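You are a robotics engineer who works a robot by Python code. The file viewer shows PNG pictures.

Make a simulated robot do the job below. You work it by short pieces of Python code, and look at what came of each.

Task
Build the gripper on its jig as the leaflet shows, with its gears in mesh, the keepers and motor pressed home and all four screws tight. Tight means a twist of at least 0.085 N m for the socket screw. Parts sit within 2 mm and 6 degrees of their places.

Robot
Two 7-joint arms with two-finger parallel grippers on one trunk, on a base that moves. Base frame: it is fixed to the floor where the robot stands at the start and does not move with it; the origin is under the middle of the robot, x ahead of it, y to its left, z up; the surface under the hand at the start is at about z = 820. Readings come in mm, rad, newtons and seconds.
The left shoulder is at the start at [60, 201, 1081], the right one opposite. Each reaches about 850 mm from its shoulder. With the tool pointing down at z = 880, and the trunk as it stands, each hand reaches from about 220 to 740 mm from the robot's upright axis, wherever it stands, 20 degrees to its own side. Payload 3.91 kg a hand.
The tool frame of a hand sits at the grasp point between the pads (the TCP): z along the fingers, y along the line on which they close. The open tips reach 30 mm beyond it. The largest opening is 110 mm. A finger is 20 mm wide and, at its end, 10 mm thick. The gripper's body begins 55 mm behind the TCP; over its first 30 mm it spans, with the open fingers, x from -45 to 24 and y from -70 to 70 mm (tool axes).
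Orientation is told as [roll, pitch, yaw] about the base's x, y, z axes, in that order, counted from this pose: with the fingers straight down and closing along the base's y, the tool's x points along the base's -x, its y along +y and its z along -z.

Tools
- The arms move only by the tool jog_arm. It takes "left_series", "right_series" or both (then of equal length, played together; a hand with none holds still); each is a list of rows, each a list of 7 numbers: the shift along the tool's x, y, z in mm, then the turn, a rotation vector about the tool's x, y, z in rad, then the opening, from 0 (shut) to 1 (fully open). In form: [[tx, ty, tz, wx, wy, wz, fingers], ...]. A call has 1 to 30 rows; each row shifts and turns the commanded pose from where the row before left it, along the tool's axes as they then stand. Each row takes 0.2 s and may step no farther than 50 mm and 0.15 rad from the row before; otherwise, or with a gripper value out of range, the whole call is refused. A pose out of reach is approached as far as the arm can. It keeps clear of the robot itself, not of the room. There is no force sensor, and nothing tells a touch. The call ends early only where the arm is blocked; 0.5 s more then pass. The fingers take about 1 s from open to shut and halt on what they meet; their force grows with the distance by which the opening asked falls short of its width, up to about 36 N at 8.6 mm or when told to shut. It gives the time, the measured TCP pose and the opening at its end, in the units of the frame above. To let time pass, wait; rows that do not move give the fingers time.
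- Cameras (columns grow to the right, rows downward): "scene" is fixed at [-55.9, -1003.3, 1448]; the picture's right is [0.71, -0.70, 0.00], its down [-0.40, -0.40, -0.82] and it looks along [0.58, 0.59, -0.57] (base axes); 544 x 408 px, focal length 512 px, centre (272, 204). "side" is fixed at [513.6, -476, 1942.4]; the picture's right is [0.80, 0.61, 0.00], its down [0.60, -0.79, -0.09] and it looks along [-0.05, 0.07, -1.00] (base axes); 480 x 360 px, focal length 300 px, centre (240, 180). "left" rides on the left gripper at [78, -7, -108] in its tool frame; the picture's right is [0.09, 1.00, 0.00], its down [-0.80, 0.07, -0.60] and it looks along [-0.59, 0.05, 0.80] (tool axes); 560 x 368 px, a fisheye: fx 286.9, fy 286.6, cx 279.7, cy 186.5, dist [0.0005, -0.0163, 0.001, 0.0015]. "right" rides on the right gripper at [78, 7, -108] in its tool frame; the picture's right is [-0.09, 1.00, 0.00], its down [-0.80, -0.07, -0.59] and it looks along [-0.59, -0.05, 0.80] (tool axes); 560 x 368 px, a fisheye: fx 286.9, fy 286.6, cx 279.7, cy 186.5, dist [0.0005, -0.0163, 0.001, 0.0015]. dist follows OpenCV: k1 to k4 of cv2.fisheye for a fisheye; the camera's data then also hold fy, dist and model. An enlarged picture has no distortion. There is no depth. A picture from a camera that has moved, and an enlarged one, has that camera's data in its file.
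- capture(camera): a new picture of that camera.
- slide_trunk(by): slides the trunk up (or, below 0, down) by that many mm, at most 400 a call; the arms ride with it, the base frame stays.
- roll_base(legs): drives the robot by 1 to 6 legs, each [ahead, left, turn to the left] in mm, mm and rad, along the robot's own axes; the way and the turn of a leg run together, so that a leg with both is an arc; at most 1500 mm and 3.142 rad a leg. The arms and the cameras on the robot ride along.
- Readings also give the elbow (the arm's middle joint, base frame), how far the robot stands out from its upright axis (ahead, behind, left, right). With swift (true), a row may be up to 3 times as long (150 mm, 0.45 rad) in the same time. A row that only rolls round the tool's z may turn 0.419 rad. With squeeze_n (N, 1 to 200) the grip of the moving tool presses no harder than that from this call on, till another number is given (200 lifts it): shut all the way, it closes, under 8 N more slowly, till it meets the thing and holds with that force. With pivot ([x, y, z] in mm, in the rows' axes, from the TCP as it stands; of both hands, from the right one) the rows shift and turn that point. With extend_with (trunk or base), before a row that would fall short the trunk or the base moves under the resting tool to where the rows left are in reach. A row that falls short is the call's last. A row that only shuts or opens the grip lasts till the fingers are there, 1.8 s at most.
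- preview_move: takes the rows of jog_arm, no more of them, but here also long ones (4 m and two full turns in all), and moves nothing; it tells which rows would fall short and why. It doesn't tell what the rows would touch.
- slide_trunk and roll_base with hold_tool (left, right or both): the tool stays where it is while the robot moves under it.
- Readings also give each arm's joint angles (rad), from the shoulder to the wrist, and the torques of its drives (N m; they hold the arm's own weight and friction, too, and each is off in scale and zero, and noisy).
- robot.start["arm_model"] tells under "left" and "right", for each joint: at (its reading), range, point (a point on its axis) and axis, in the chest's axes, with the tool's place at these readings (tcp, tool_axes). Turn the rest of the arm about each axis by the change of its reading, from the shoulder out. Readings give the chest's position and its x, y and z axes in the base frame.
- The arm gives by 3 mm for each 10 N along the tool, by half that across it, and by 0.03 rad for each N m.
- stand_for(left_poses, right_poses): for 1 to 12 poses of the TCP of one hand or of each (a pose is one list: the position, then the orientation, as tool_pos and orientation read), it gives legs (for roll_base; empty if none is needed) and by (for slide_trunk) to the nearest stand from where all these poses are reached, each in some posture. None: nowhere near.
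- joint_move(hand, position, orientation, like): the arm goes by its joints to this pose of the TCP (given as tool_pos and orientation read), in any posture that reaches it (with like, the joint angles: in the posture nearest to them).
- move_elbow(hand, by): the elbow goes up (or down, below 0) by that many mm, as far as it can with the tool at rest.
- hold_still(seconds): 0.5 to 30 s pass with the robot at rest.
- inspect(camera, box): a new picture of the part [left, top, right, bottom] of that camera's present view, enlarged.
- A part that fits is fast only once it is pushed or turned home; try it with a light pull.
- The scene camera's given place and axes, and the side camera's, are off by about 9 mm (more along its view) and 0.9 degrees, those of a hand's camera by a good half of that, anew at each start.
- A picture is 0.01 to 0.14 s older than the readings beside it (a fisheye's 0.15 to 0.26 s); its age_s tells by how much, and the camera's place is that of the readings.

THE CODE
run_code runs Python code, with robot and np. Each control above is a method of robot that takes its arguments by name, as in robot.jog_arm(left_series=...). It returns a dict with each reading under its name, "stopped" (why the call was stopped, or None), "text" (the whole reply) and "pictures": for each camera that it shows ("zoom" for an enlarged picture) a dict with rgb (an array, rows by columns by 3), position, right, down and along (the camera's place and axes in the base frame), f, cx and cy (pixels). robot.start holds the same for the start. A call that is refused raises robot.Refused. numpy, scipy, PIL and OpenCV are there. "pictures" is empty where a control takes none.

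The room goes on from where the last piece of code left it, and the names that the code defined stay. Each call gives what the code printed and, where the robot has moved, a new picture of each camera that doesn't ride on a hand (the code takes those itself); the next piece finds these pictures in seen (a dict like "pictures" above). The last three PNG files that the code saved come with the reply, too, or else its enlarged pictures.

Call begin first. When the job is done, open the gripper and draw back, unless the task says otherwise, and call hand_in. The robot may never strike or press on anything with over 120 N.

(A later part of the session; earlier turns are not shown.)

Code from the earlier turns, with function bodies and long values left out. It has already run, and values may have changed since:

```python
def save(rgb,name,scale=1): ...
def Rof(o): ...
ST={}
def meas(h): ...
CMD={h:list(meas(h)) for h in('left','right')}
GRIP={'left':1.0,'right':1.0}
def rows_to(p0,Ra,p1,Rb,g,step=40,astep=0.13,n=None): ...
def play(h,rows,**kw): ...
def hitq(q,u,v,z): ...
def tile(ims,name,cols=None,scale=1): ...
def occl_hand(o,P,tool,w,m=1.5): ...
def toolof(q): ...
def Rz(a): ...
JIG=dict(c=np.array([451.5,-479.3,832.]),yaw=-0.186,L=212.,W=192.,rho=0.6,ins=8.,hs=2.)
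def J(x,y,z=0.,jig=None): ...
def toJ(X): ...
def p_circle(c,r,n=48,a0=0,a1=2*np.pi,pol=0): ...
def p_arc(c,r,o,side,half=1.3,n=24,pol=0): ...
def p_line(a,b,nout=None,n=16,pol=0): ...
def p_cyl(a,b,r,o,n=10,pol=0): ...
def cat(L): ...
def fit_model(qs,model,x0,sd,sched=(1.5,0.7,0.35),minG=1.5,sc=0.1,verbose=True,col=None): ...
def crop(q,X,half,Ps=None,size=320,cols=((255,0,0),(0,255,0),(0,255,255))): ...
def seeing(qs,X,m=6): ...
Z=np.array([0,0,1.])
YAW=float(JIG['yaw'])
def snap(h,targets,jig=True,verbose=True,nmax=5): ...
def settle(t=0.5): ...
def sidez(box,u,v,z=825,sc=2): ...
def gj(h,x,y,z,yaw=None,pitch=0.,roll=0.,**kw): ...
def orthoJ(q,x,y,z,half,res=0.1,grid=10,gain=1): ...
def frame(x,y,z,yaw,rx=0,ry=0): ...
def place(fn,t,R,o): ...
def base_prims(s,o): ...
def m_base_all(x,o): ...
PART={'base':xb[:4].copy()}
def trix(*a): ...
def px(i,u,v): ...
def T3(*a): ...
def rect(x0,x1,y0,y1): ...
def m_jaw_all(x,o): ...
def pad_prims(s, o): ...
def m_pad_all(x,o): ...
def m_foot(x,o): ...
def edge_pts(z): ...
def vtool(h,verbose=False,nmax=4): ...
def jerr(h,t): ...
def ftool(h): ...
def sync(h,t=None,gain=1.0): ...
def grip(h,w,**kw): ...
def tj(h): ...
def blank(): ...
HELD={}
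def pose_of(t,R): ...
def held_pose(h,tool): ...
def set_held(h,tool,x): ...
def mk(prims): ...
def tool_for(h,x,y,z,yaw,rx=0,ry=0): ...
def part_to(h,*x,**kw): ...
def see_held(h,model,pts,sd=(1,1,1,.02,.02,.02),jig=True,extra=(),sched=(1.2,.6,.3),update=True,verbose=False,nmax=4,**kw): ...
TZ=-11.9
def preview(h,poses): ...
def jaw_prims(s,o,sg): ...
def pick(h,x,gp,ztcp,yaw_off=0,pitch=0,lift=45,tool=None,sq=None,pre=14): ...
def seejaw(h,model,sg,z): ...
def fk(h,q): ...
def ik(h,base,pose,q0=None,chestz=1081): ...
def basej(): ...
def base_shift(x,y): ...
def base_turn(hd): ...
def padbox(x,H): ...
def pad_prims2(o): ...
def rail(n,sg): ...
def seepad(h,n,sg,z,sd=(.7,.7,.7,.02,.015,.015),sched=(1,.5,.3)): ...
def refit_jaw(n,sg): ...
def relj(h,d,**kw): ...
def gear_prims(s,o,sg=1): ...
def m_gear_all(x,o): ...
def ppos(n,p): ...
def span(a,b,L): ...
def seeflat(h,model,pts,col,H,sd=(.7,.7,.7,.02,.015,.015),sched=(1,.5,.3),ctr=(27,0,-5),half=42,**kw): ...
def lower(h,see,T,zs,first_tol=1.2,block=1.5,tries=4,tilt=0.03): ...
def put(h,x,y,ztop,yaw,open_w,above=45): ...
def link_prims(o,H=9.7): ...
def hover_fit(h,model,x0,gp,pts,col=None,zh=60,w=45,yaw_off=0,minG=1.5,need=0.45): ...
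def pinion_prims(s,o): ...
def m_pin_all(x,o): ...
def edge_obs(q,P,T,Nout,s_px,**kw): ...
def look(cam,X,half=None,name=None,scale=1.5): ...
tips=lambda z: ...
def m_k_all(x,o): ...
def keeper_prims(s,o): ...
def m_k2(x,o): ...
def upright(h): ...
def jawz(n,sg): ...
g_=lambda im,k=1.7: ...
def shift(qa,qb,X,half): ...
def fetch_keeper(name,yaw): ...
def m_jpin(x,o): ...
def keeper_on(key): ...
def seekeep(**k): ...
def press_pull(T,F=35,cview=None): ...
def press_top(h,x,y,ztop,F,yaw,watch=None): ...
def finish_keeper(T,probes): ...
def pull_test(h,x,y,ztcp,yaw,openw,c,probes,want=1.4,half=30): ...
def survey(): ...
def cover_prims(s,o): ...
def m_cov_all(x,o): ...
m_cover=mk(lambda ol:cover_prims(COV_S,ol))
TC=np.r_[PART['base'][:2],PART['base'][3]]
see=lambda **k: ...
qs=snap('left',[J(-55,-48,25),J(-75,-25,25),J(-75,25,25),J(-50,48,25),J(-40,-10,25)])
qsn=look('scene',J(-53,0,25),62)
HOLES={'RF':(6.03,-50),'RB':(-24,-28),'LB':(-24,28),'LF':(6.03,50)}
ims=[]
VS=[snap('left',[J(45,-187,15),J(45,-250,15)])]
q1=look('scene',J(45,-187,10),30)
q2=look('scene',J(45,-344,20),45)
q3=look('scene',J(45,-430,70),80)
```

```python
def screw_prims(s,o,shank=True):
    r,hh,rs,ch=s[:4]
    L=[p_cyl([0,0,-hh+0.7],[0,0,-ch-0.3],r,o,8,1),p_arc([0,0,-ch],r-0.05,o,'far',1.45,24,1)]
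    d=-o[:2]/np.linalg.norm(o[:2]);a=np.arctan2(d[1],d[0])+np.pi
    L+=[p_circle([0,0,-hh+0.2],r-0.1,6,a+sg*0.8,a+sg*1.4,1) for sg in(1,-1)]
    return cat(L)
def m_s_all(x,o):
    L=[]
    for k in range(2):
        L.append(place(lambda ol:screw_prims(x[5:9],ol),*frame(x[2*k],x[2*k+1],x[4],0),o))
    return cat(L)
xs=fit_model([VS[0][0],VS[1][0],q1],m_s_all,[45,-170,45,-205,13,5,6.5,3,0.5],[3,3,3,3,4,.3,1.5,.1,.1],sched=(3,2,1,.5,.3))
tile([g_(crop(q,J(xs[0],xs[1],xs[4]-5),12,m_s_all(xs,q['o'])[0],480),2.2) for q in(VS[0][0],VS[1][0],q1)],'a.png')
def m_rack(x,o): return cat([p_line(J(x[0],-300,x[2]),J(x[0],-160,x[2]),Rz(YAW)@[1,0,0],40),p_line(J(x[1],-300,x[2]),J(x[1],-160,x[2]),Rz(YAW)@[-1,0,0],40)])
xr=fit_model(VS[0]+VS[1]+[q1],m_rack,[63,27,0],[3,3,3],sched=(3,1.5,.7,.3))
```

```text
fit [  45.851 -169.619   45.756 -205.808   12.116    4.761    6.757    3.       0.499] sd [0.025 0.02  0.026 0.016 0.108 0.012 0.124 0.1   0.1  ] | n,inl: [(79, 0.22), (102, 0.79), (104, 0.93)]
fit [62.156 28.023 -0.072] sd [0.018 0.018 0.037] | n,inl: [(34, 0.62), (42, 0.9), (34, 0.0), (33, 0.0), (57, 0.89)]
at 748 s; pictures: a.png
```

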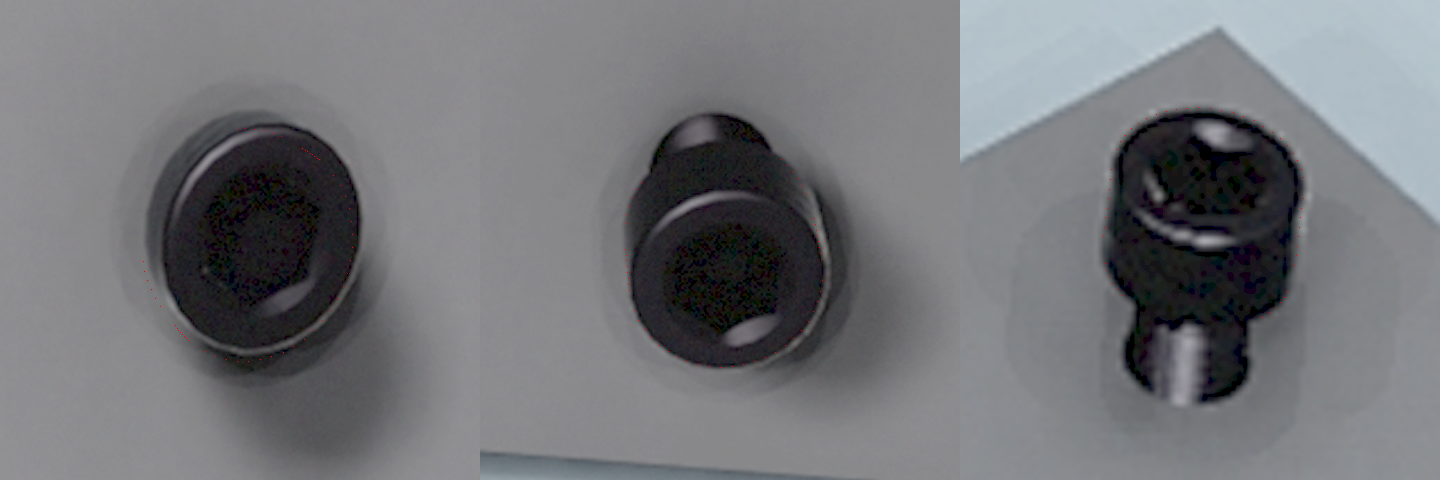

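```python
gj('left',40,-190,140,0);print(base_shift(-560,-40));sync('left')
SR,SH=4.78,6.5
m_head=mk(lambda ol:screw_prims([SR,SH,3,0.5],ol))
SPOS=[(45.8,-169.6),(45.8,-205.7),(45.7,-241.7),(45.7,-277.7)]
def fetch_screw(i,yaw=0.35):
    x,tl=hover_fit('left',m_head,[*SPOS[i],12.15,yaw,0,0],(0,0),[(0,0,-4)],None,zh=70,w=26,need=0.45);x[3]=yaw
    pick('left',x,(0,0),12.15-5.3+30.5,tool=tl,lift=0)
    relj('left',[0,0,16],step=3);relj('left',[0,0,40],step=20);settle()
    x=see_held('left',m_head,[(0,0,-8)],sd=(1.5,1.5,.5,1e-4,.002,.002),jig=False,sched=(2,1,.5,.3));upright('left');print(HELD['left'][0],ST['left_width'])
    return x
x=fetch_screw(0)
q=look('scene',J(*x[:3])-12*Z,20)
tile([g_(crop(qq,J(*x[:3])-10*Z,18,m_head(x,qq['o'])[0],560),1.8) for qq in(see_held.qs[0],q)],'a.png')
```

```text
[-559.096  -40.66    -1.31 ]
fit [  46.751 -168.301   12.151    0.35    -0.       0.   ] sd [0.03  0.023 0.02  0.06  0.    0.   ] | n,inl: [(52, 0.83)]
at grasp [-0.75 -1.41 -1.93]
width 8.5 8.5
part [  45.91 -168.9    68.16] yaw 0.3497 tilt [-0.002 -0.005] | slip [-0.79 -1.21 -0.08] inl 1.00 | tool-cmd [-0.92 -0.75 -1.85]
[-0.171  0.248 23.347] 8.5
at 760 s; pictures: scene, side, a.png
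```

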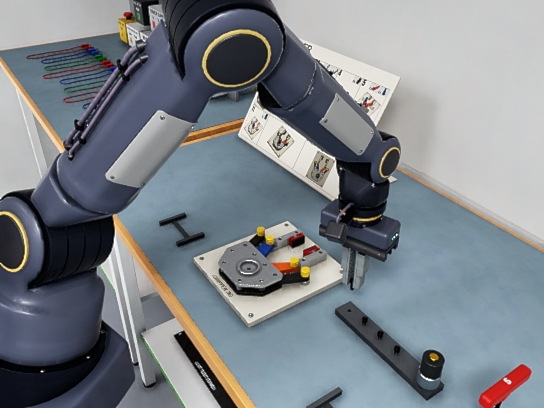

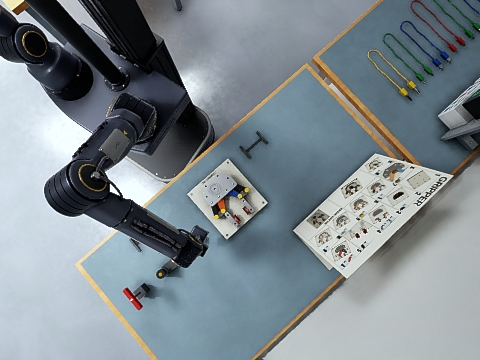

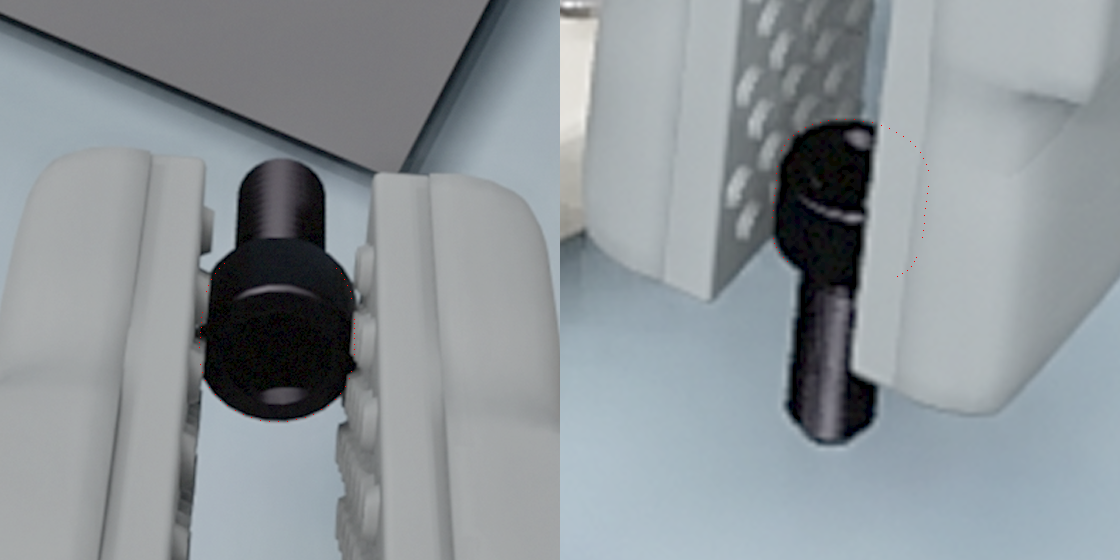

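```python
def screw_full(s,o):
    rs,Ls=s
    return cat([screw_prims([SR,SH,3,0.5],o),p_cyl([0,0,-Ls+0.5],[0,0,-Ls+5.5],rs,o,12,1),p_arc([0,0,-Ls],rs,o,'near',1.4,16,1)])
def hole(k): return ppos('cover',[*HOLES[k],0])
H_=hole('RF');ys=0.35;print(H_)
part_to('left',H_[0],H_[1],85,ys);sync('left');part_to('left',H_[0],H_[1],55,ys);settle()
tool=ftool('left');x0=held_pose('left',tool);qs=snap('left',[J(*x0[:3])-12*Z]);tool=toolof(qs[0]);x0=held_pose('left',tool);qsn=look('scene',J(*x0[:3])-15*Z,20)
def m_sf(x,o): return place(lambda ol:screw_full(x[6:],ol),*frame(*x[:6]),o)
xs=fit_model(qs+[qsn],m_sf,np.r_[x0,2.9,20],[.7,.7,.7,1e-4,.01,.02,.2,2],sched=(1.5,.8,.4,.3))
c=J(*xs[:3])-14*Z
tile([g_(crop(qq,c,18,m_sf(xs,qq['o'])[0],560),1.6) for qq in(qs[0],qsn)],'a.png');print(x0)
```

```text
[-52.807 -50.704  25.908]
loc left shift [-0.484 -0.201  0.304] rot [-0.051 -0.165 -0.251] sides [ 0  0 33 65] screws 2 med 0.018 inl 0.99
fit [-55.548 -51.117  55.95    0.354  -0.003  -0.009   2.958  21.142] sd [0.101 0.143 0.205 0.    0.007 0.007 0.061 0.215] | n,inl: [(27, 0.96), (27, 0.74)]
[-54.556 -50.92   54.336   0.354   0.005   0.002]
at 763 s; pictures: scene, side, a.png
```

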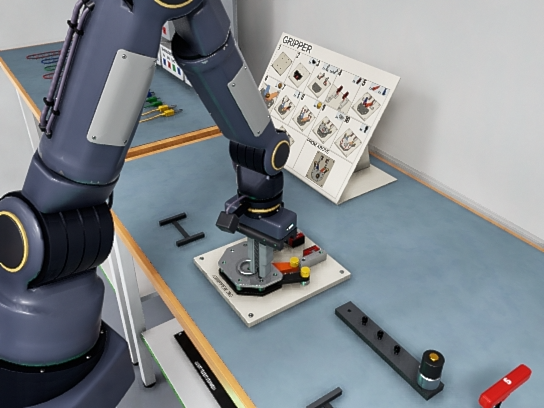

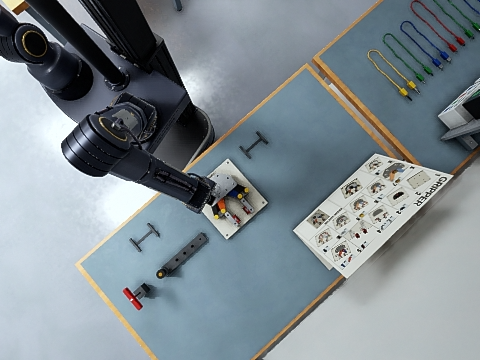

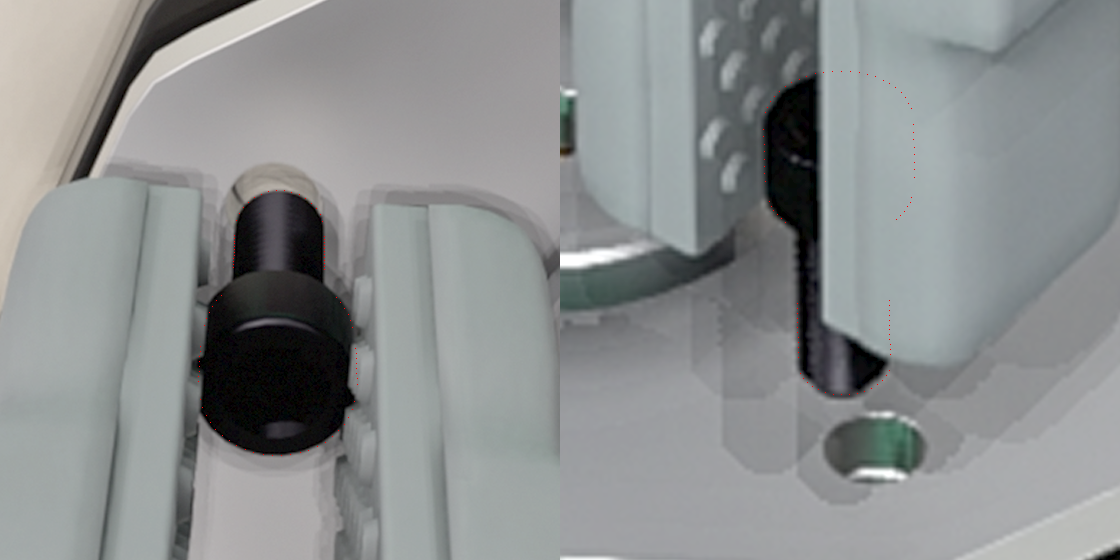

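```python
set_held('left',tool,xs[:6]);upright('left');see_held.tool=tool;see_held.x=xs[:6]
SCR_S=[2.96,21.1];m_screw=mk(lambda ol:screw_full(SCR_S,ol))
_occl=occl_hand
OCCM=[1.5]
def occl_hand(o,P,tool,w,m=None): return _occl(o,P,tool,w,OCCM[0] if m is None else m)
def seescrew(model=None,**k):
    model=model or m_screw
    t,R=frame(*held_pose('left',meas('left')));c=t-12*Z;qsn=look('scene',c,20)
    tool=ftool('left');qs=snap('left',[c],verbose=False,nmax=4);tool=toolof(qs[0]);x0=held_pose('left',tool)
    OCCM[0]=-0.3
    x=fit_model(qs+[qsn],model,x0,[.5,.5,.5,1e-4,.004,.015],sched=k.get('sched',(.8,.4,.3)),verbose=False);OCCM[0]=1.5
    inl=np.mean(np.abs(np.concatenate(fit_model.e))<0.12)
    print('screw',x[:3].round(2),'tilt',x[4:].round(3),'| slip',(x-x0)[:3].round(2),'inl %.2f'%inl,'| tool-cmd',jerr('left',tool)[0].round(2))
    if k.get('update',True): set_held('left',tool,x)
    see_held.tool=tool;see_held.x=x;see_held.qs=qs
    tile([g_(crop(qq,c,18,model(x,qq['o'])[0],450),1.6) for qq in(qs[0],qsn)],'a.png');return x
ys=0.6;TS=np.r_[H_[:2],ys]
sync('left',tool,0.6);part_to('left',TS[0],TS[1],54,ys);settle();x=seescrew();print(HELD['left'][0])
x,ok=lower('left',seescrew,TS,[51.5,45,41],first_tol=0.9,tilt=0.06)
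```

```text
screw [-53.68 -50.58  54.12] tilt [ 0.002 -0.009] | slip [ 0.03 -0.04 -0.01] inl 0.70 | tool-cmd [-0.9   0.06  0.12]
[ 0.828  0.37  21.739]
screw [-53.79 -51.14  50.95] tilt [-0.004 -0.004] | slip [-0.03 -0.    0.06] inl 0.75 | tool-cmd [-1.02 -0.36 -0.61]
screw [-52.9  -50.47  50.8 ] tilt [0.    0.003] | slip [-0.07 -0.01 -0.  ] inl 0.60 | tool-cmd [ 0.07  0.24 -0.71]
screw [-53.46 -50.72  46.34] tilt [ 0.012 -0.022] | slip [-0.48 -0.34  1.19] inl 0.60 | tool-cmd [-0.14  0.35  0.15]
screw [-52.7  -49.88  39.67] tilt [-0.002  0.008] | slip [ 0.48  0.21 -1.17] inl 0.54 | tool-cmd [-0.42  0.62 -0.15]
at 769 s; pictures: scene, side, a.png
```

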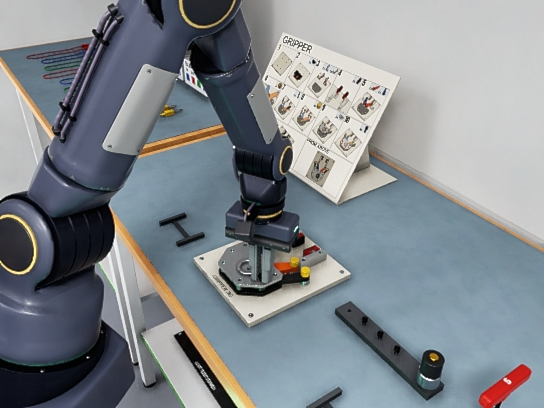

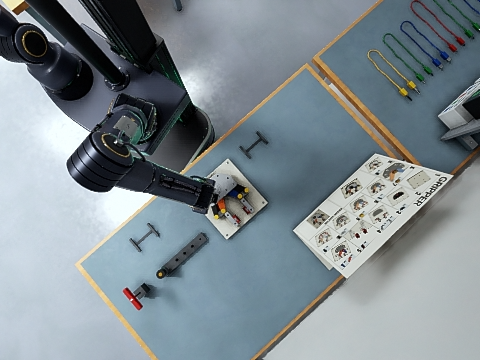

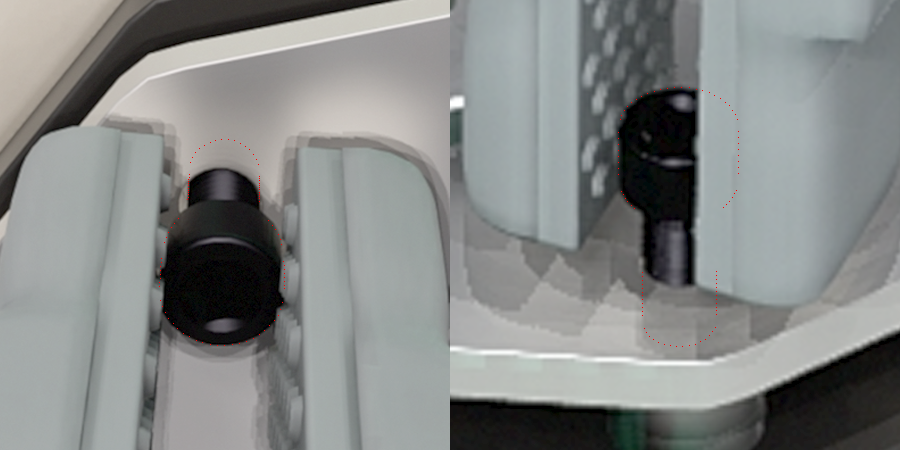

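```python
HELD['left']=(np.array([0.8,0.3,21.75]),np.diag([-1.,1,-1]))
sync('left',see_held.tool,0.5)
for i in range(4):
    relj('left',[0,0,-2],step=1);settle();x=seescrew(m_head,update=False);e=jerr('left',see_held.tool)[0];print('  head top by tool',held_pose('left',see_held.tool)[:3].round(2),ST['left_joint torques'])
    if e[2]>1.6:break
```

```text
screw [-52.03 -49.77  37.64] tilt [-0.012  0.035] | slip [ 0.11  0.08 -0.22] inl 0.73 | tool-cmd [0.24 0.26 0.23]
  head top by tool [-52.13 -49.85  37.87] [-1.76, -7.63, -1.78, -2.95, 0.01, 0.07, -0.03]
screw [-52.1  -49.82  36.56] tilt [-0.012  0.032] | slip [ 0.08  0.12 -0.23] inl 0.70 | tool-cmd [0.19 0.19 1.15]
  head top by tool [-52.19 -49.94  36.79] [-1.59, -7.08, -1.25, -2.25, -0.03, 0.12, 0.0]
screw [-52.05 -49.76  36.49] tilt [-0.014  0.032] | slip [ 0.11  0.16 -0.32] inl 0.65 | tool-cmd [0.2  0.24 3.18]
  head top by tool [-52.16 -49.92  36.81] [-1.24, -5.96, -0.85, -1.33, -0.04, -0.01, -0.01]
at 773 s; pictures: scene, side, a.png
```

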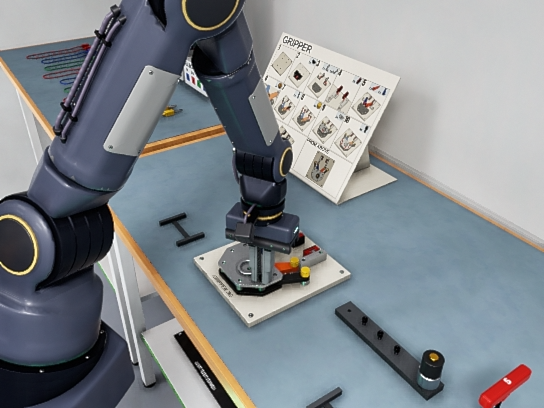

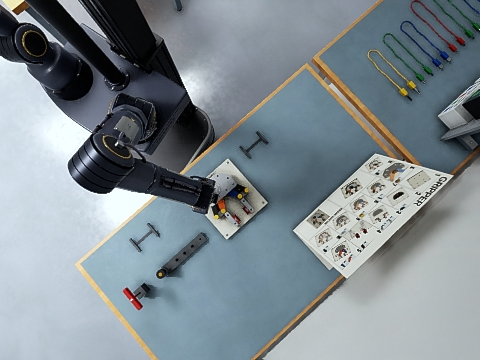

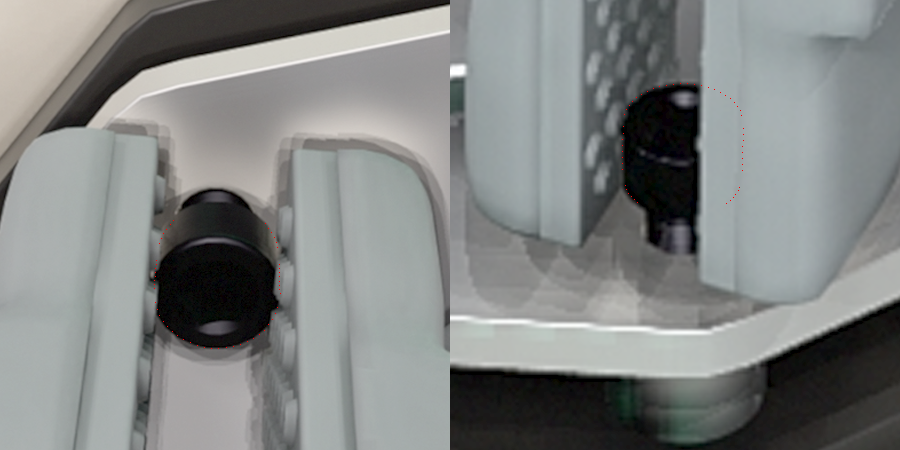

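```python
relj('left',[0,0,2.8],step=1.5);grip('left',20);relj('left',[0,0,14],step=7);settle()
def m_headv(x,o): return place(lambda ol:screw_prims([SR,SH,3,0.5],ol),*frame(x[0],x[1],x[2],0),o)
def meas_screw(k,z0=None,pic=True):
    p=SCREW[k];qs=snap('left',[J(p[0],p[1],p[2]-3)],verbose=False);qsn=look('scene',J(p[0],p[1],p[2]-3),20);x0=np.r_[p[:2],z0 or p[2]]
    x=fit_model(qs+[qsn],m_headv,x0,[.7,.7,2],sched=(1.6,.8,.4,.3),verbose=False);SCREW[k]=x;meas_screw.qs=qs;meas_screw.qsn=qsn
    print(k,'head',x.round(2),[(len(e),round(float(np.mean(np.abs(e)<0.12)),2)) for e in fit_model.e])
    if pic: tile([g_(crop(qq,J(*x)-3*Z,10,m_headv(x,qq['o'])[0],450),2.2) for qq in(qs[0],qsn)],'a.png')
    return x
SCREW={'RF':np.array([-52.2,-49.9,36.6])}
meas_screw('RF');sync('left',toolof(meas_screw.qs[0]));print(ST['left_joint angles'],ST["left joints allow a turn about the tool's z of"] if "left joints allow a turn about the tool's z of" in ST else None)
p=SCREW['RF']
print(preview('left',[(p[0],p[1],75,1.6),(p[0],p[1],75,2.7),(p[0],p[1],63,2.7),(p[0],p[1],63,1.0),(p[0],p[1],63,-1.0),(p[0],p[1],63,-2.9)]))
```

```text
RF head [-52.84 -49.14  36.36] [(52, 0.69), (45, 1.0)]
[0.188, 0.361, -1.281, 2.169, 0.538, 0.607, 0.11] [3.665, -3.491]
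every row is in reach
at 776 s; pictures: scene, side, a.png
```

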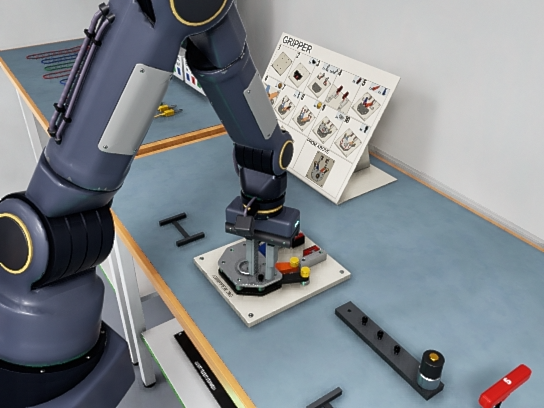

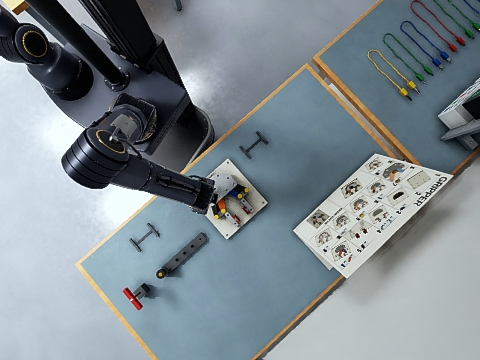

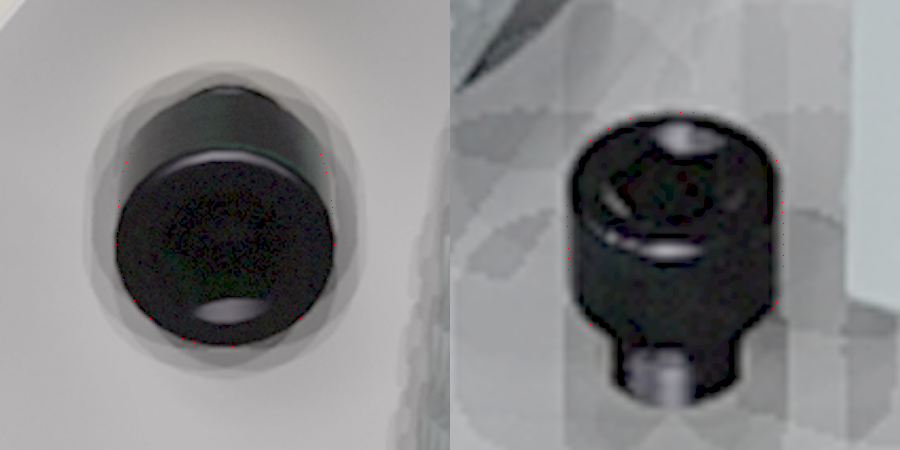

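```python
def yaw_path(h,x,y,z,y0,y1,dz=0,astep=0.14,**kw):
    """turn about the upright line through the TCP, from yaw y0 to y1"""
    n=max(1,int(np.ceil(abs(y1-y0)/astep)));p0,Ra=CMD[h];rows=[]
    for i in range(1,n+1):
        p1=J(x,y,z+dz*i/n);Rb=Rof([0,0,YAW+y0+(y1-y0)*i/n]);rows+=rows_to(p0,Ra,p1,Rb,GRIP[h],astep=0.149);p0,Ra=p1,Rb
    return play(h,rows,**kw)
p=np.array([-52.55,-49.9]);z0=SCREW['RF'][2];zt=z0-4.0+30.3
gj('left',p[0],p[1],75,ys);yaw_path('left',p[0],p[1],75,ys,2.7);settle();print(sync('left',vtool('left',True),0.8))
gj('left',p[0],p[1],zt,2.7,step=4);settle();print(sync('left',vtool('left'),0.6));gj('left',p[0],p[1],zt,2.7);settle()
print('w',grip('left',0));t0=vtool('left');print(toJ(t0[0]),ST['left_joint torques'])
gj('left',p[0],p[1],zt-1.2,2.7);ya=2.7
for yb in(0.8,-1.0,-2.8):
    yaw_path('left',p[0],p[1],toJ(CMD['left'][0])[2],ya,yb,dz=-0.3);settle();ya=yb;tl=vtool('left');print(yb,toJ(tl[0]).round(2),jerr('left',tl),ST['left_joint torques'][-1],ST['left_joint angles'][-1],ST['left_width'])
relj('left',[0,0,jerr('left',tl)[0][2]]);grip('left',18);relj('left',[0,0,13],step=6);yaw_path('left',p[0],p[1],75,-2.8,0.35);settle();meas_screw('RF')
```

```text
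loc left shift [-0.095  0.239 -0.541] rot [0.944 0.481 0.811] sides [66  9 64 28] screws 1 med 0.013 inl 0.99
(array([0.138, 0.142, 0.957]), array([ 4.425,  4.399, -1.238]))
(array([-0.363,  0.033, -0.424]), array([-0.312, -2.417, -1.013]))
w 8.6
[-52.668 -49.671  61.725] [-1.74, -9.15, -4.69, -2.66, -0.18, -0.46, -0.03]
0.8 [-52.48 -50.57  62.23] (array([ 0.072, -0.674,  1.071]), array([-4.668,  2.582, -3.363])) 0.02 0.192 8.5
-1.0 [-52.69 -49.56  61.25] (array([-0.138,  0.337,  0.394]), array([-2.359,  2.293, -1.222])) -0.04 -1.155 8.5
-2.8 [-52.6  -49.36  60.94] (array([-0.048,  0.536,  0.382]), array([-1.944, -1.342, -5.18 ])) 0.0 -2.751 8.5
RF head [-52.35 -49.44  35.93] [(52, 0.79), (24, 0.88)]
at 805 s; pictures: scene, side, a.png
```

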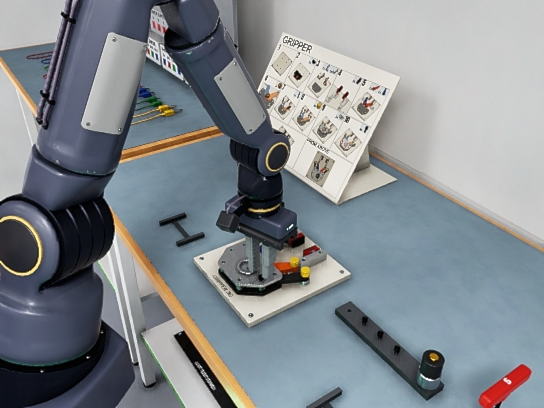

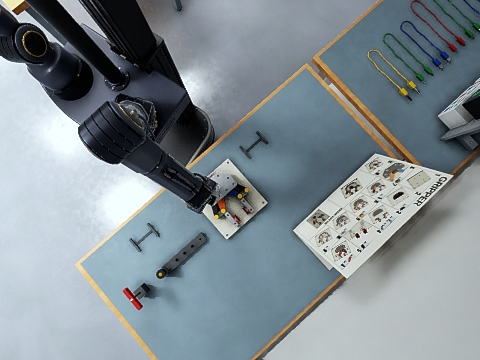

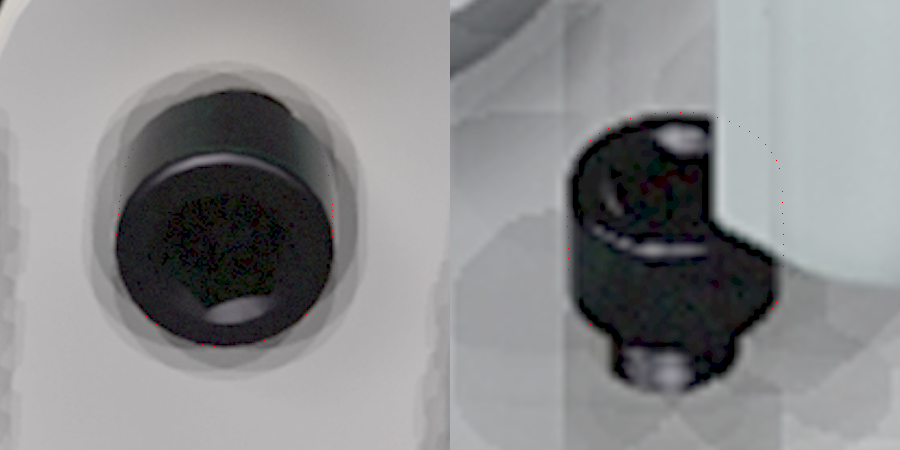

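```python
def meas_hole(k):
    p=hole(k);qs=snap('left',[J(p[0],p[1],26)],verbose=False);qsn=look('scene',J(p[0],p[1],26),20)
    m=lambda x,o:p_circle(J(x[0],x[1],x[2]),3.28,40,pol=1)
    x=fit_model(qs+[qsn],m,[p[0],p[1],25.9],[1,1,.15],sched=(.9,.5,.3),verbose=False);print('hole',k,p.round(2),'->',x.round(2),[(len(e),round(float(np.mean(np.abs(e)<0.12)),2)) for e in fit_model.e])
    sync('left',toolof(qs[0]),0.6);return x
def place_screw(k,i,ys=0.6):
    gj('left',SPOS[i][0],SPOS[i][1],110,0.35,g=26/110)
    fetch_screw(i);relj('left',[0,0,20]);H_=hole(k);d=np.array([np.cos(ys),np.sin(ys)])*12
    part_to('left',H_[0]+d[0],H_[1]+d[1],88,ys);sync('left');part_to('left',H_[0]+d[0],H_[1]+d[1],68,ys);settle()
    H_=meas_hole(k);TS=np.r_[H_[:2],ys]
    part_to('left',TS[0],TS[1],58,ys);settle();x=seescrew(sched=(1.5,.8,.4,.3));x=seescrew();print(HELD['left'][0])
    x,ok=lower('left',seescrew,TS,[51.8],first_tol=0.9,tilt=0.06)
    for z in(46,41,37.5,35.3):
        sync('left',see_held.tool,0.4);part_to('left',TS[0],TS[1],z,ys,step=1.5);settle();x=seescrew(m_head,update=False);e=jerr('left',see_held.tool)[0]
        if e[2]>1.8 and z>37: print('BLOCKED');return False
    zt=held_pose('left',see_held.tool)[2];print('head top by tool',zt)
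    SCREW[k]=np.r_[TS[:2],zt]
    relj('left',[0,0,max(0,e[2]-0.3)],step=1.5);grip('left',19);relj('left',[0,0,16],step=7);settle();meas_screw(k);sync('left',toolof(meas_screw.qs[0]),0.7);SCREW[k+'_hole']=TS[:2]
    return True
gj('left',-52,-50,100,0.35);place_screw('LB',1)
```

```text
fit [  46.988 -205.588   12.151    0.35    -0.       0.   ] sd [0.031 0.023 0.02  0.06  0.    0.   ] | n,inl: [(52, 0.81)]
at grasp [-1.49 -0.24  0.34]
width 8.8 8.8
part [  48.42 -204.77   67.97] yaw 0.3500 tilt [-0.004 -0.005] | slip [-0.27  0.53  0.  ] inl 1.00 | tool-cmd [0.1  0.14 0.16]
[-1.422  0.25  25.535] 8.8
hole LB [-82.65  27.37  26.06] -> [-82.7   28.9   25.99] [(40, 0.53), (40, 0.78)]
screw [-84.48  28.43  59.93] tilt [-0.005 -0.01 ] | slip [-1.07 -0.58  1.72] inl 0.67 | tool-cmd [-0.77  0.17  0.21]
screw [-84.48  28.48  59.93] tilt [-0.006 -0.01 ] | slip [-0.    0.05  0.  ] inl 0.67 | tool-cmd [-0.77  0.17  0.21]
[-0.24   0.409 23.811]
screw [-82.41  28.59  51.54] tilt [0.002 0.   ] | slip [-0.08 -0.17  0.41] inl 0.69 | tool-cmd [ 0.3  -0.12 -0.67]
screw [-82.32  30.11  44.34] tilt [ 0.003 -0.003] | slip [ 0.18  0.36 -0.75] inl 0.67 | tool-cmd [ 0.23  0.78 -0.91]
screw [-82.81  29.63  40.24] tilt [0.001 0.003] | slip [ 0.19  0.25 -0.61] inl 0.55 | tool-cmd [-0.28  0.46 -0.15]
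screw [-82.41  28.82  36.99] tilt [0.002 0.   ] | slip [ 0.21  0.19 -0.55] inl 0.67 | tool-cmd [ 0.1  -0.33  0.05]
screw [-82.37  28.94  36.88] tilt [0.001 0.001] | slip [ 0.24  0.21 -0.63] inl 0.64 | tool-cmd [ 0.12 -0.2   2.2 ]
head top by tool 37.5011262938259
LB head [-82.43  28.63  37.06] [(52, 0.77), (33, 0.82)]
at 833 s; pictures: scene, side, a.png
```

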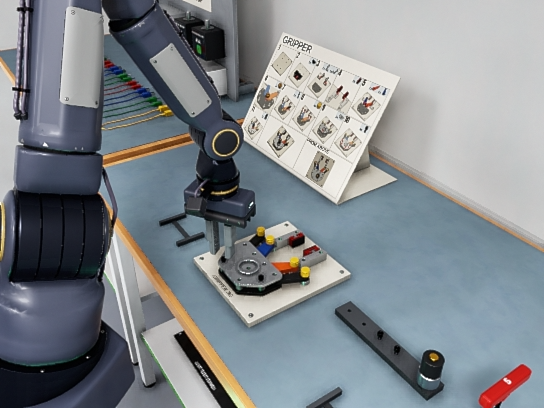

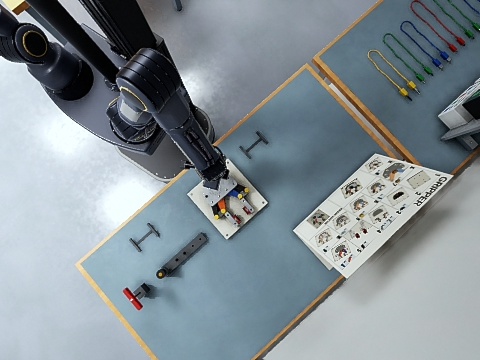

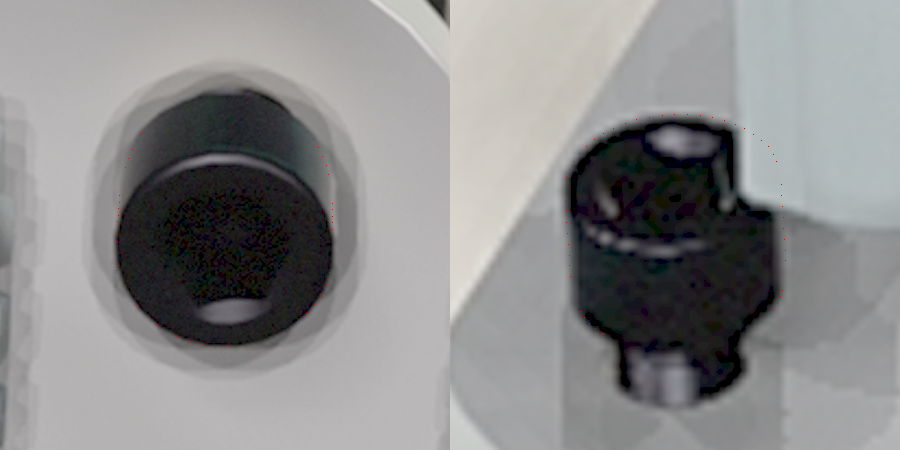

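```python
def finger_turn(k,y0=2.7,y1=-2.7,depth=4.0,axis=None,meas_after=True):
    p=np.array(axis if axis is not None else SCREW[k][:2]);zt=max(SCREW[k][2]-depth,31.8)+30.3;zh=76
    ycur=tj('left')[1][2]
    pv=preview('left',[(p[0],p[1],zh,ycur),(p[0],p[1],zh,(ycur+y0)/2),(p[0],p[1],zh,y0),(p[0],p[1],zt,y0),(p[0],p[1],zt,y0+(y1-y0)/3),(p[0],p[1],zt,y0+(y1-y0)*2/3),(p[0],p[1],zt,y1)]);assert pv.startswith('every'),pv
    gj('left',p[0],p[1],zh,ycur,g=19/110);yaw_path('left',p[0],p[1],zh,ycur,y0);settle();sync('left',vtool('left'),0.8)
    gj('left',p[0],p[1],zt+1,y0,step=4);settle();sync('left',vtool('left'),0.6);gj('left',p[0],p[1],zt,y0);settle()
    w=grip('left',0);t0=vtool('left');z0=toJ(t0[0])[2];print('w',w,'tool',toJ(t0[0]).round(2));assert w>7
    sync('left',t0,0.5);gj('left',p[0],p[1],z0-1.2,y0);ya=y0
    for yb in np.linspace(y0,y1,3)[1:]:
        yaw_path('left',p[0],p[1],toJ(CMD['left'][0])[2],ya,yb,dz=-abs(yb-ya)/6.28);settle();ya=yb;tl=vtool('left');print('  yaw %.2f'%yb,toJ(tl[0]).round(2),jerr('left',tl)[0].round(2),'j7',ST['left_joint torques'][-1],ST['left_joint angles'][-1],ST['left_width'])
    relj('left',[0,0,jerr('left',tl)[0][2]]);grip('left',18);gj('left',p[0],p[1],zh+6,y1,step=6);yaw_path('left',p[0],p[1],zh+6,y1,0.5);settle()
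    if meas_after: meas_screw(k);sync('left',toolof(meas_screw.qs[0]),0.7)
finger_turn('LB',axis=(-82.6,28.3))
gj('left',-82,28,110,0.35);place_screw('RB',2)
```

```text
w 8.8 tool [-82.71  27.88  63.51]
  yaw 0.00 [-82.94  27.92  63.45] [-0.34 -0.38  1.58] j7 0.01 0.585 7.4
  yaw -2.70 [-82.52  28.69  62.88] [0.08 0.39 1.43] j7 0.01 -1.84 7.4
LB head [-82.51  28.39  36.32] [(52, 0.71), (42, 0.74)]
fit [  46.555 -241.255   12.151    0.35    -0.       0.   ] sd [0.031 0.024 0.02  0.06  0.    0.   ] | n,inl: [(52, 0.79)]
at grasp [-0.45  0.5  -0.14]
width 8.9 8.9
part [  46.15 -240.63   69.04] yaw 0.3506 tilt [ 0.001 -0.   ] | slip [-0.79  0.65 -0.03] inl 1.00 | tool-cmd [-0.06  0.46  0.77]
[ 0.205  0.247 25.088] 8.9
hole RB [-82.78 -28.63  25.88] -> [-82.97 -27.18  25.77] [(40, 0.5), (40, 0.65)]
screw [-83.34 -29.15  57.78] tilt [-0.004 -0.019] | slip [-0.91 -0.46  0.92] inl 0.63 | tool-cmd [ 0.58 -1.59 -1.14]
screw [-83.32 -29.08  57.66] tilt [-0.007 -0.011] | slip [ 0.28  0.09 -0.07] inl 0.74 | tool-cmd [ 0.33 -1.62 -1.19]
[ 0.933  0.301 24.239]
screw [-84.53 -28.72  51.05] tilt [-0.005 -0.008] | slip [-0.16  0.07 -0.19] inl 0.63 | tool-cmd [-1.44 -1.56 -0.56]
screw [-83.28 -28.09  51.96] tilt [0.001 0.002] | slip [ 0.07  0.03 -0.  ] inl 0.66 | tool-cmd [-0.37 -0.97  0.16]
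screw [-82.87 -28.4   51.4 ] tilt [-0.001  0.004] | slip [ 0.04  0.05 -0.06] inl 0.76 | tool-cmd [ 0.1  -1.29 -0.34]
screw [-82.84 -27.37  51.03] tilt [-0.002 -0.002] | slip [-0.12  0.01  0.08] inl 0.68 | tool-cmd [ 0.34 -0.17 -0.85]
screw [-82.41 -27.27  45.79] tilt [-0.001  0.008] | slip [0.06 0.07 0.06] inl 0.58 | tool-cmd [ 0.43 -0.13 -0.27]
screw [-82.75 -27.51  41.54] tilt [-0.001  0.009] | slip [ 0.11  0.01 -0.07] inl 0.71 | tool-cmd [ 0.03 -0.31  0.62]
screw [-83.21 -27.01  37.54] tilt [-0.003  0.004] | slip [ 0.23  0.18 -0.44] inl 0.61 | tool-cmd [-0.56  0.07  0.49]
screw [-82.86 -26.86  36.44] tilt [0.002 0.006] | slip [ 0.31  0.16 -0.4 ] inl 0.65 | tool-cmd [-0.13  0.1   1.53]
head top by tool 36.839398093663355
RB head [-82.91 -26.99  36.51] [(52, 0.83), (35, 0.97)]
at 890 s; pictures: scene, side, a.png
```

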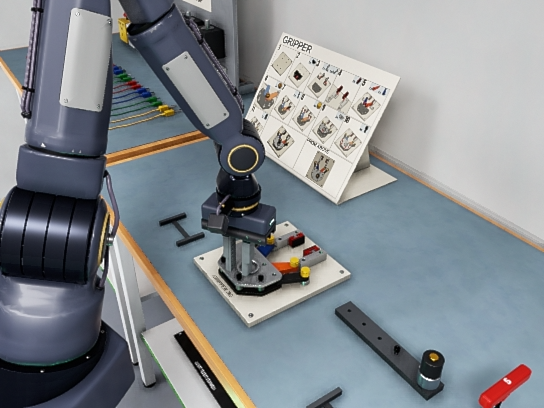

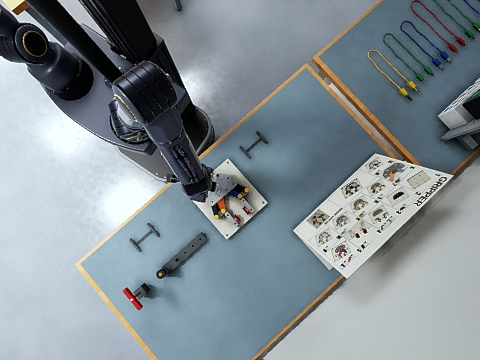

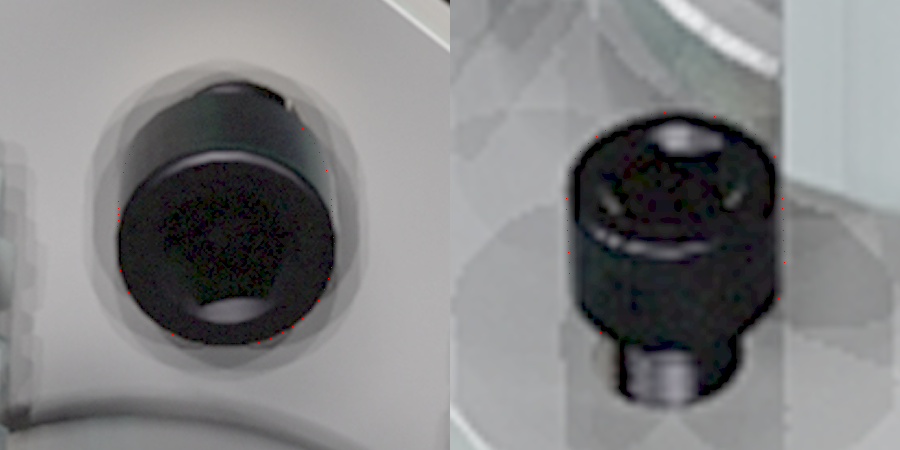

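```python
finger_turn('RB',axis=(-82.8,-27.4),depth=4.3)
gj('left',-82,-28,110,0.35)
if place_screw('LF',3):
    finger_turn('LF',axis=(SCREW['LF'][:2]+SCREW['LF_hole'])/2-[0,0.2],depth=4.8)
```

```text
w 8.6 tool [-82.85 -27.71  62.54]
  yaw 0.00 [-83.06 -27.82  62.  ] [-0.26 -0.42  1.09] j7 -0.01 0.777 8.5
  yaw -2.70 [-82.72 -27.33  61.54] [0.08 0.07 1.06] j7 -0.05 -1.628 8.5
RB head [-82.6  -27.48  36.06] [(52, 0.6), (45, 0.8)]
fit [  46.926 -277.791   12.151    0.35    -0.       0.   ] sd [0.031 0.024 0.02  0.06  0.    0.   ] | n,inl: [(52, 0.79)]
at grasp [-0.01  0.59  0.39]
width 8.7 8.7
part [  46.52 -276.06   68.26] yaw 0.3463 tilt [0.001 0.002] | slip [-0.17  0.8   0.02] inl 1.00 | tool-cmd [-0.21  1.52  0.48]
[ 0.079  0.262 25.57 ] 8.7
hole LF [-52.56  49.29  26.23] -> [-52.44  50.8   26.04] [(39, 0.67), (40, 0.62)]
screw [-53.65  51.3   59.38] tilt [-0.005 -0.004] | slip [-0.32 -0.23  0.76] inl 0.68 | tool-cmd [-0.95  0.77  0.63]
screw [-53.66  51.3   59.42] tilt [-0.005 -0.004] | slip [-0.02 -0.    0.04] inl 0.67 | tool-cmd [-0.94  0.77  0.63]
[ 0.483  0.257 24.778]
screw [-52.69  50.01  53.41] tilt [0.002 0.   ] | slip [-0.17 -0.1   0.3 ] inl 0.76 | tool-cmd [-0.   -0.73  1.31]
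screw [-52.77  49.79  46.87] tilt [0.004 0.001] | slip [-0.01  0.04 -0.04] inl 0.60 | tool-cmd [-0.32 -1.15  0.91]
screw [-53.    49.68  41.87] tilt [ 0.003 -0.002] | slip [-0.13 -0.05  0.15] inl 0.62 | tool-cmd [-0.42 -1.14  0.72]
screw [-52.85  49.96  37.08] tilt [ 0.003 -0.001] | slip [-0.08  0.    0.07] inl 0.73 | tool-cmd [-0.33 -0.9  -0.49]
screw [-52.83  50.05  36.98] tilt [ 0.001 -0.002] | slip [-0.05  0.01  0.04] inl 0.73 | tool-cmd [-0.32 -0.76  1.65]
head top by tool 36.94724123294667
LF head [-52.69  50.39  36.92] [(52, 0.81), (44, 0.89)]
w 8.8 tool [-52.67  50.11  62.21]
  yaw 0.00 [-53.18  50.09  61.65] [-0.62 -0.31  1.06] j7 -0.03 -0.726 8.8
  yaw -2.70 [-52.78  50.21  61.11] [-0.21 -0.19  0.96] j7 0.03 -3.033 8.7
LF head [-52.63  49.92  36.17] [(52, 0.85), (48, 0.94)]
at 971 s; pictures: scene, side, a.png
```

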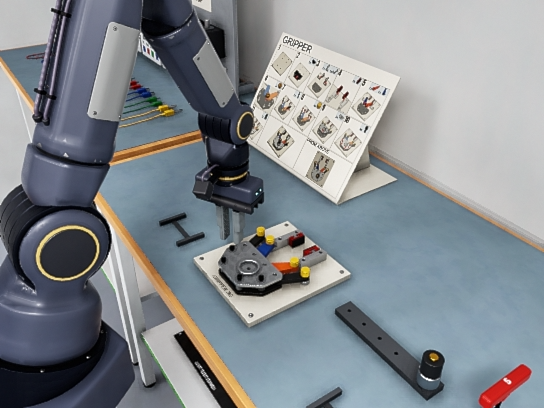

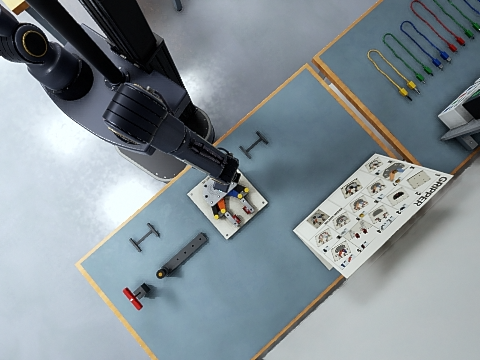

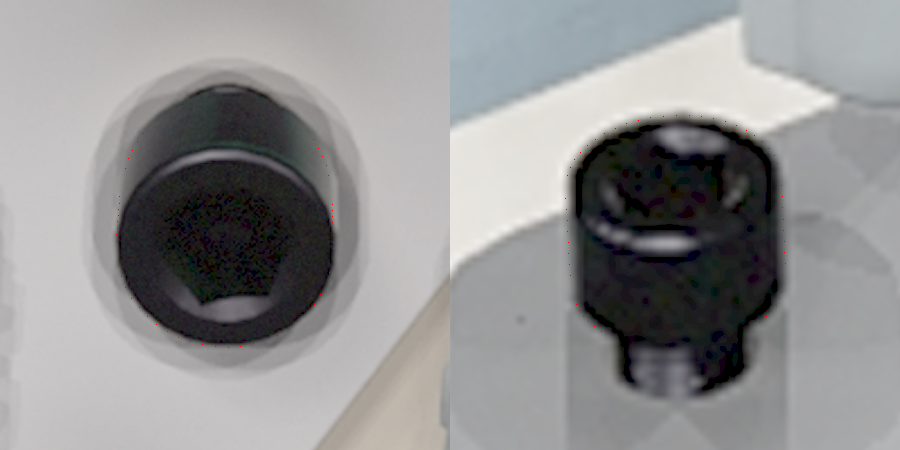

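```python
gj('left',0,-100,200,0,g=1);print(preview('left',[(-20,-400,200,0),(40,-360,190,-1.5),(40,-440,190,-1.5)]))
VK=[]
for pose in[(-30,-420,190,0),(30,-350,185,-1.5)]:
    gj('left',*pose);settle();sync('left')
    VK.append(snap('left',[(J(44,-440,70),85),J(44,-440,105),J(44,-440,30)],jig=False))
qsd=look('side',J(44,-440,60),70)
tile([g_(v[0]['rgb'],1.4) for v in VK],'a.png');print(ST['left_joint angles'],toJ(ST['left_elbow']))
```

```text
every row is in reach
[0.888, 0.492, 0.56, 1.367, -0.611, 1.26, -0.426] [-112.421  -89.571  486.7  ]
at 979 s; pictures: scene, side, a.png
```

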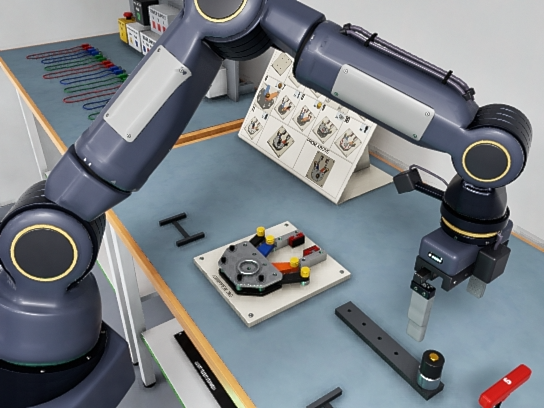

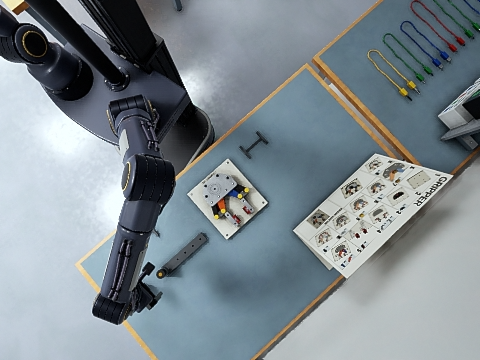

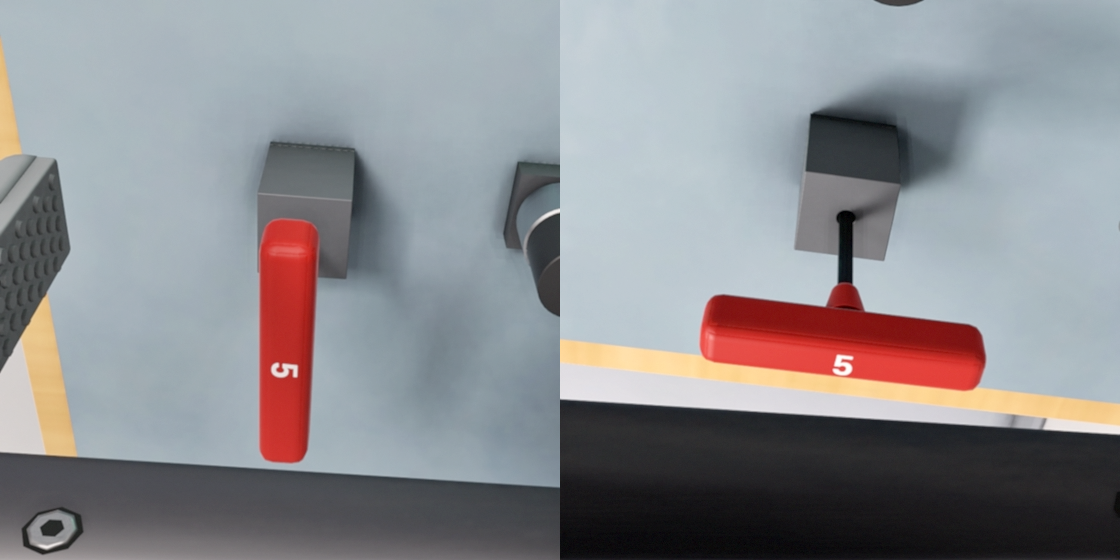

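```python
a,b=VK[0][0],VK[1][0]
k5=trix((a,285,371),(b,282,365));print('5',k5)
print('block corner',trix((a,352,200),(b,245,174)),trix((a,345,278),(b,340,182)),trix((a,258,195),(b,235,249)))
zb=trix((a,352,200),(b,245,174))[0][2];zk=k5[0][2]
print('hole',toJ(hitq(b,286,217,JIG['c'][2]+zb)))
print('foot',toJ(hitq(a,355,149,JIG['c'][2]+TZ)),toJ(hitq(a,271,142,JIG['c'][2]+TZ)))
tile([orthoJ(a,k5[0][0],k5[0][1],zk-2,50,0.18),orthoJ(b,k5[0][0],k5[0][1],zk-2,50,0.18)],'a.png')
save(g_(VK[1][2]['rgb'],1.8),'b.png')
```

```text
5 (array([  45.82, -439.19,  111.81]), [0.01, 0.01])
block corner (array([  29.25, -422.92,   34.97]), [0.62, 0.62]) (array([  63.16, -422.85,   32.77]), [0.16, 0.16]) (array([  30.  , -455.99,   34.21]), [0.0, 0.0])
hole [  46.354 -438.694   34.97 ]
foot [  30.323 -422.382  -11.9  ] [  30.229 -456.113  -11.9  ]
at 979 s; pictures: a.png, b.png
```

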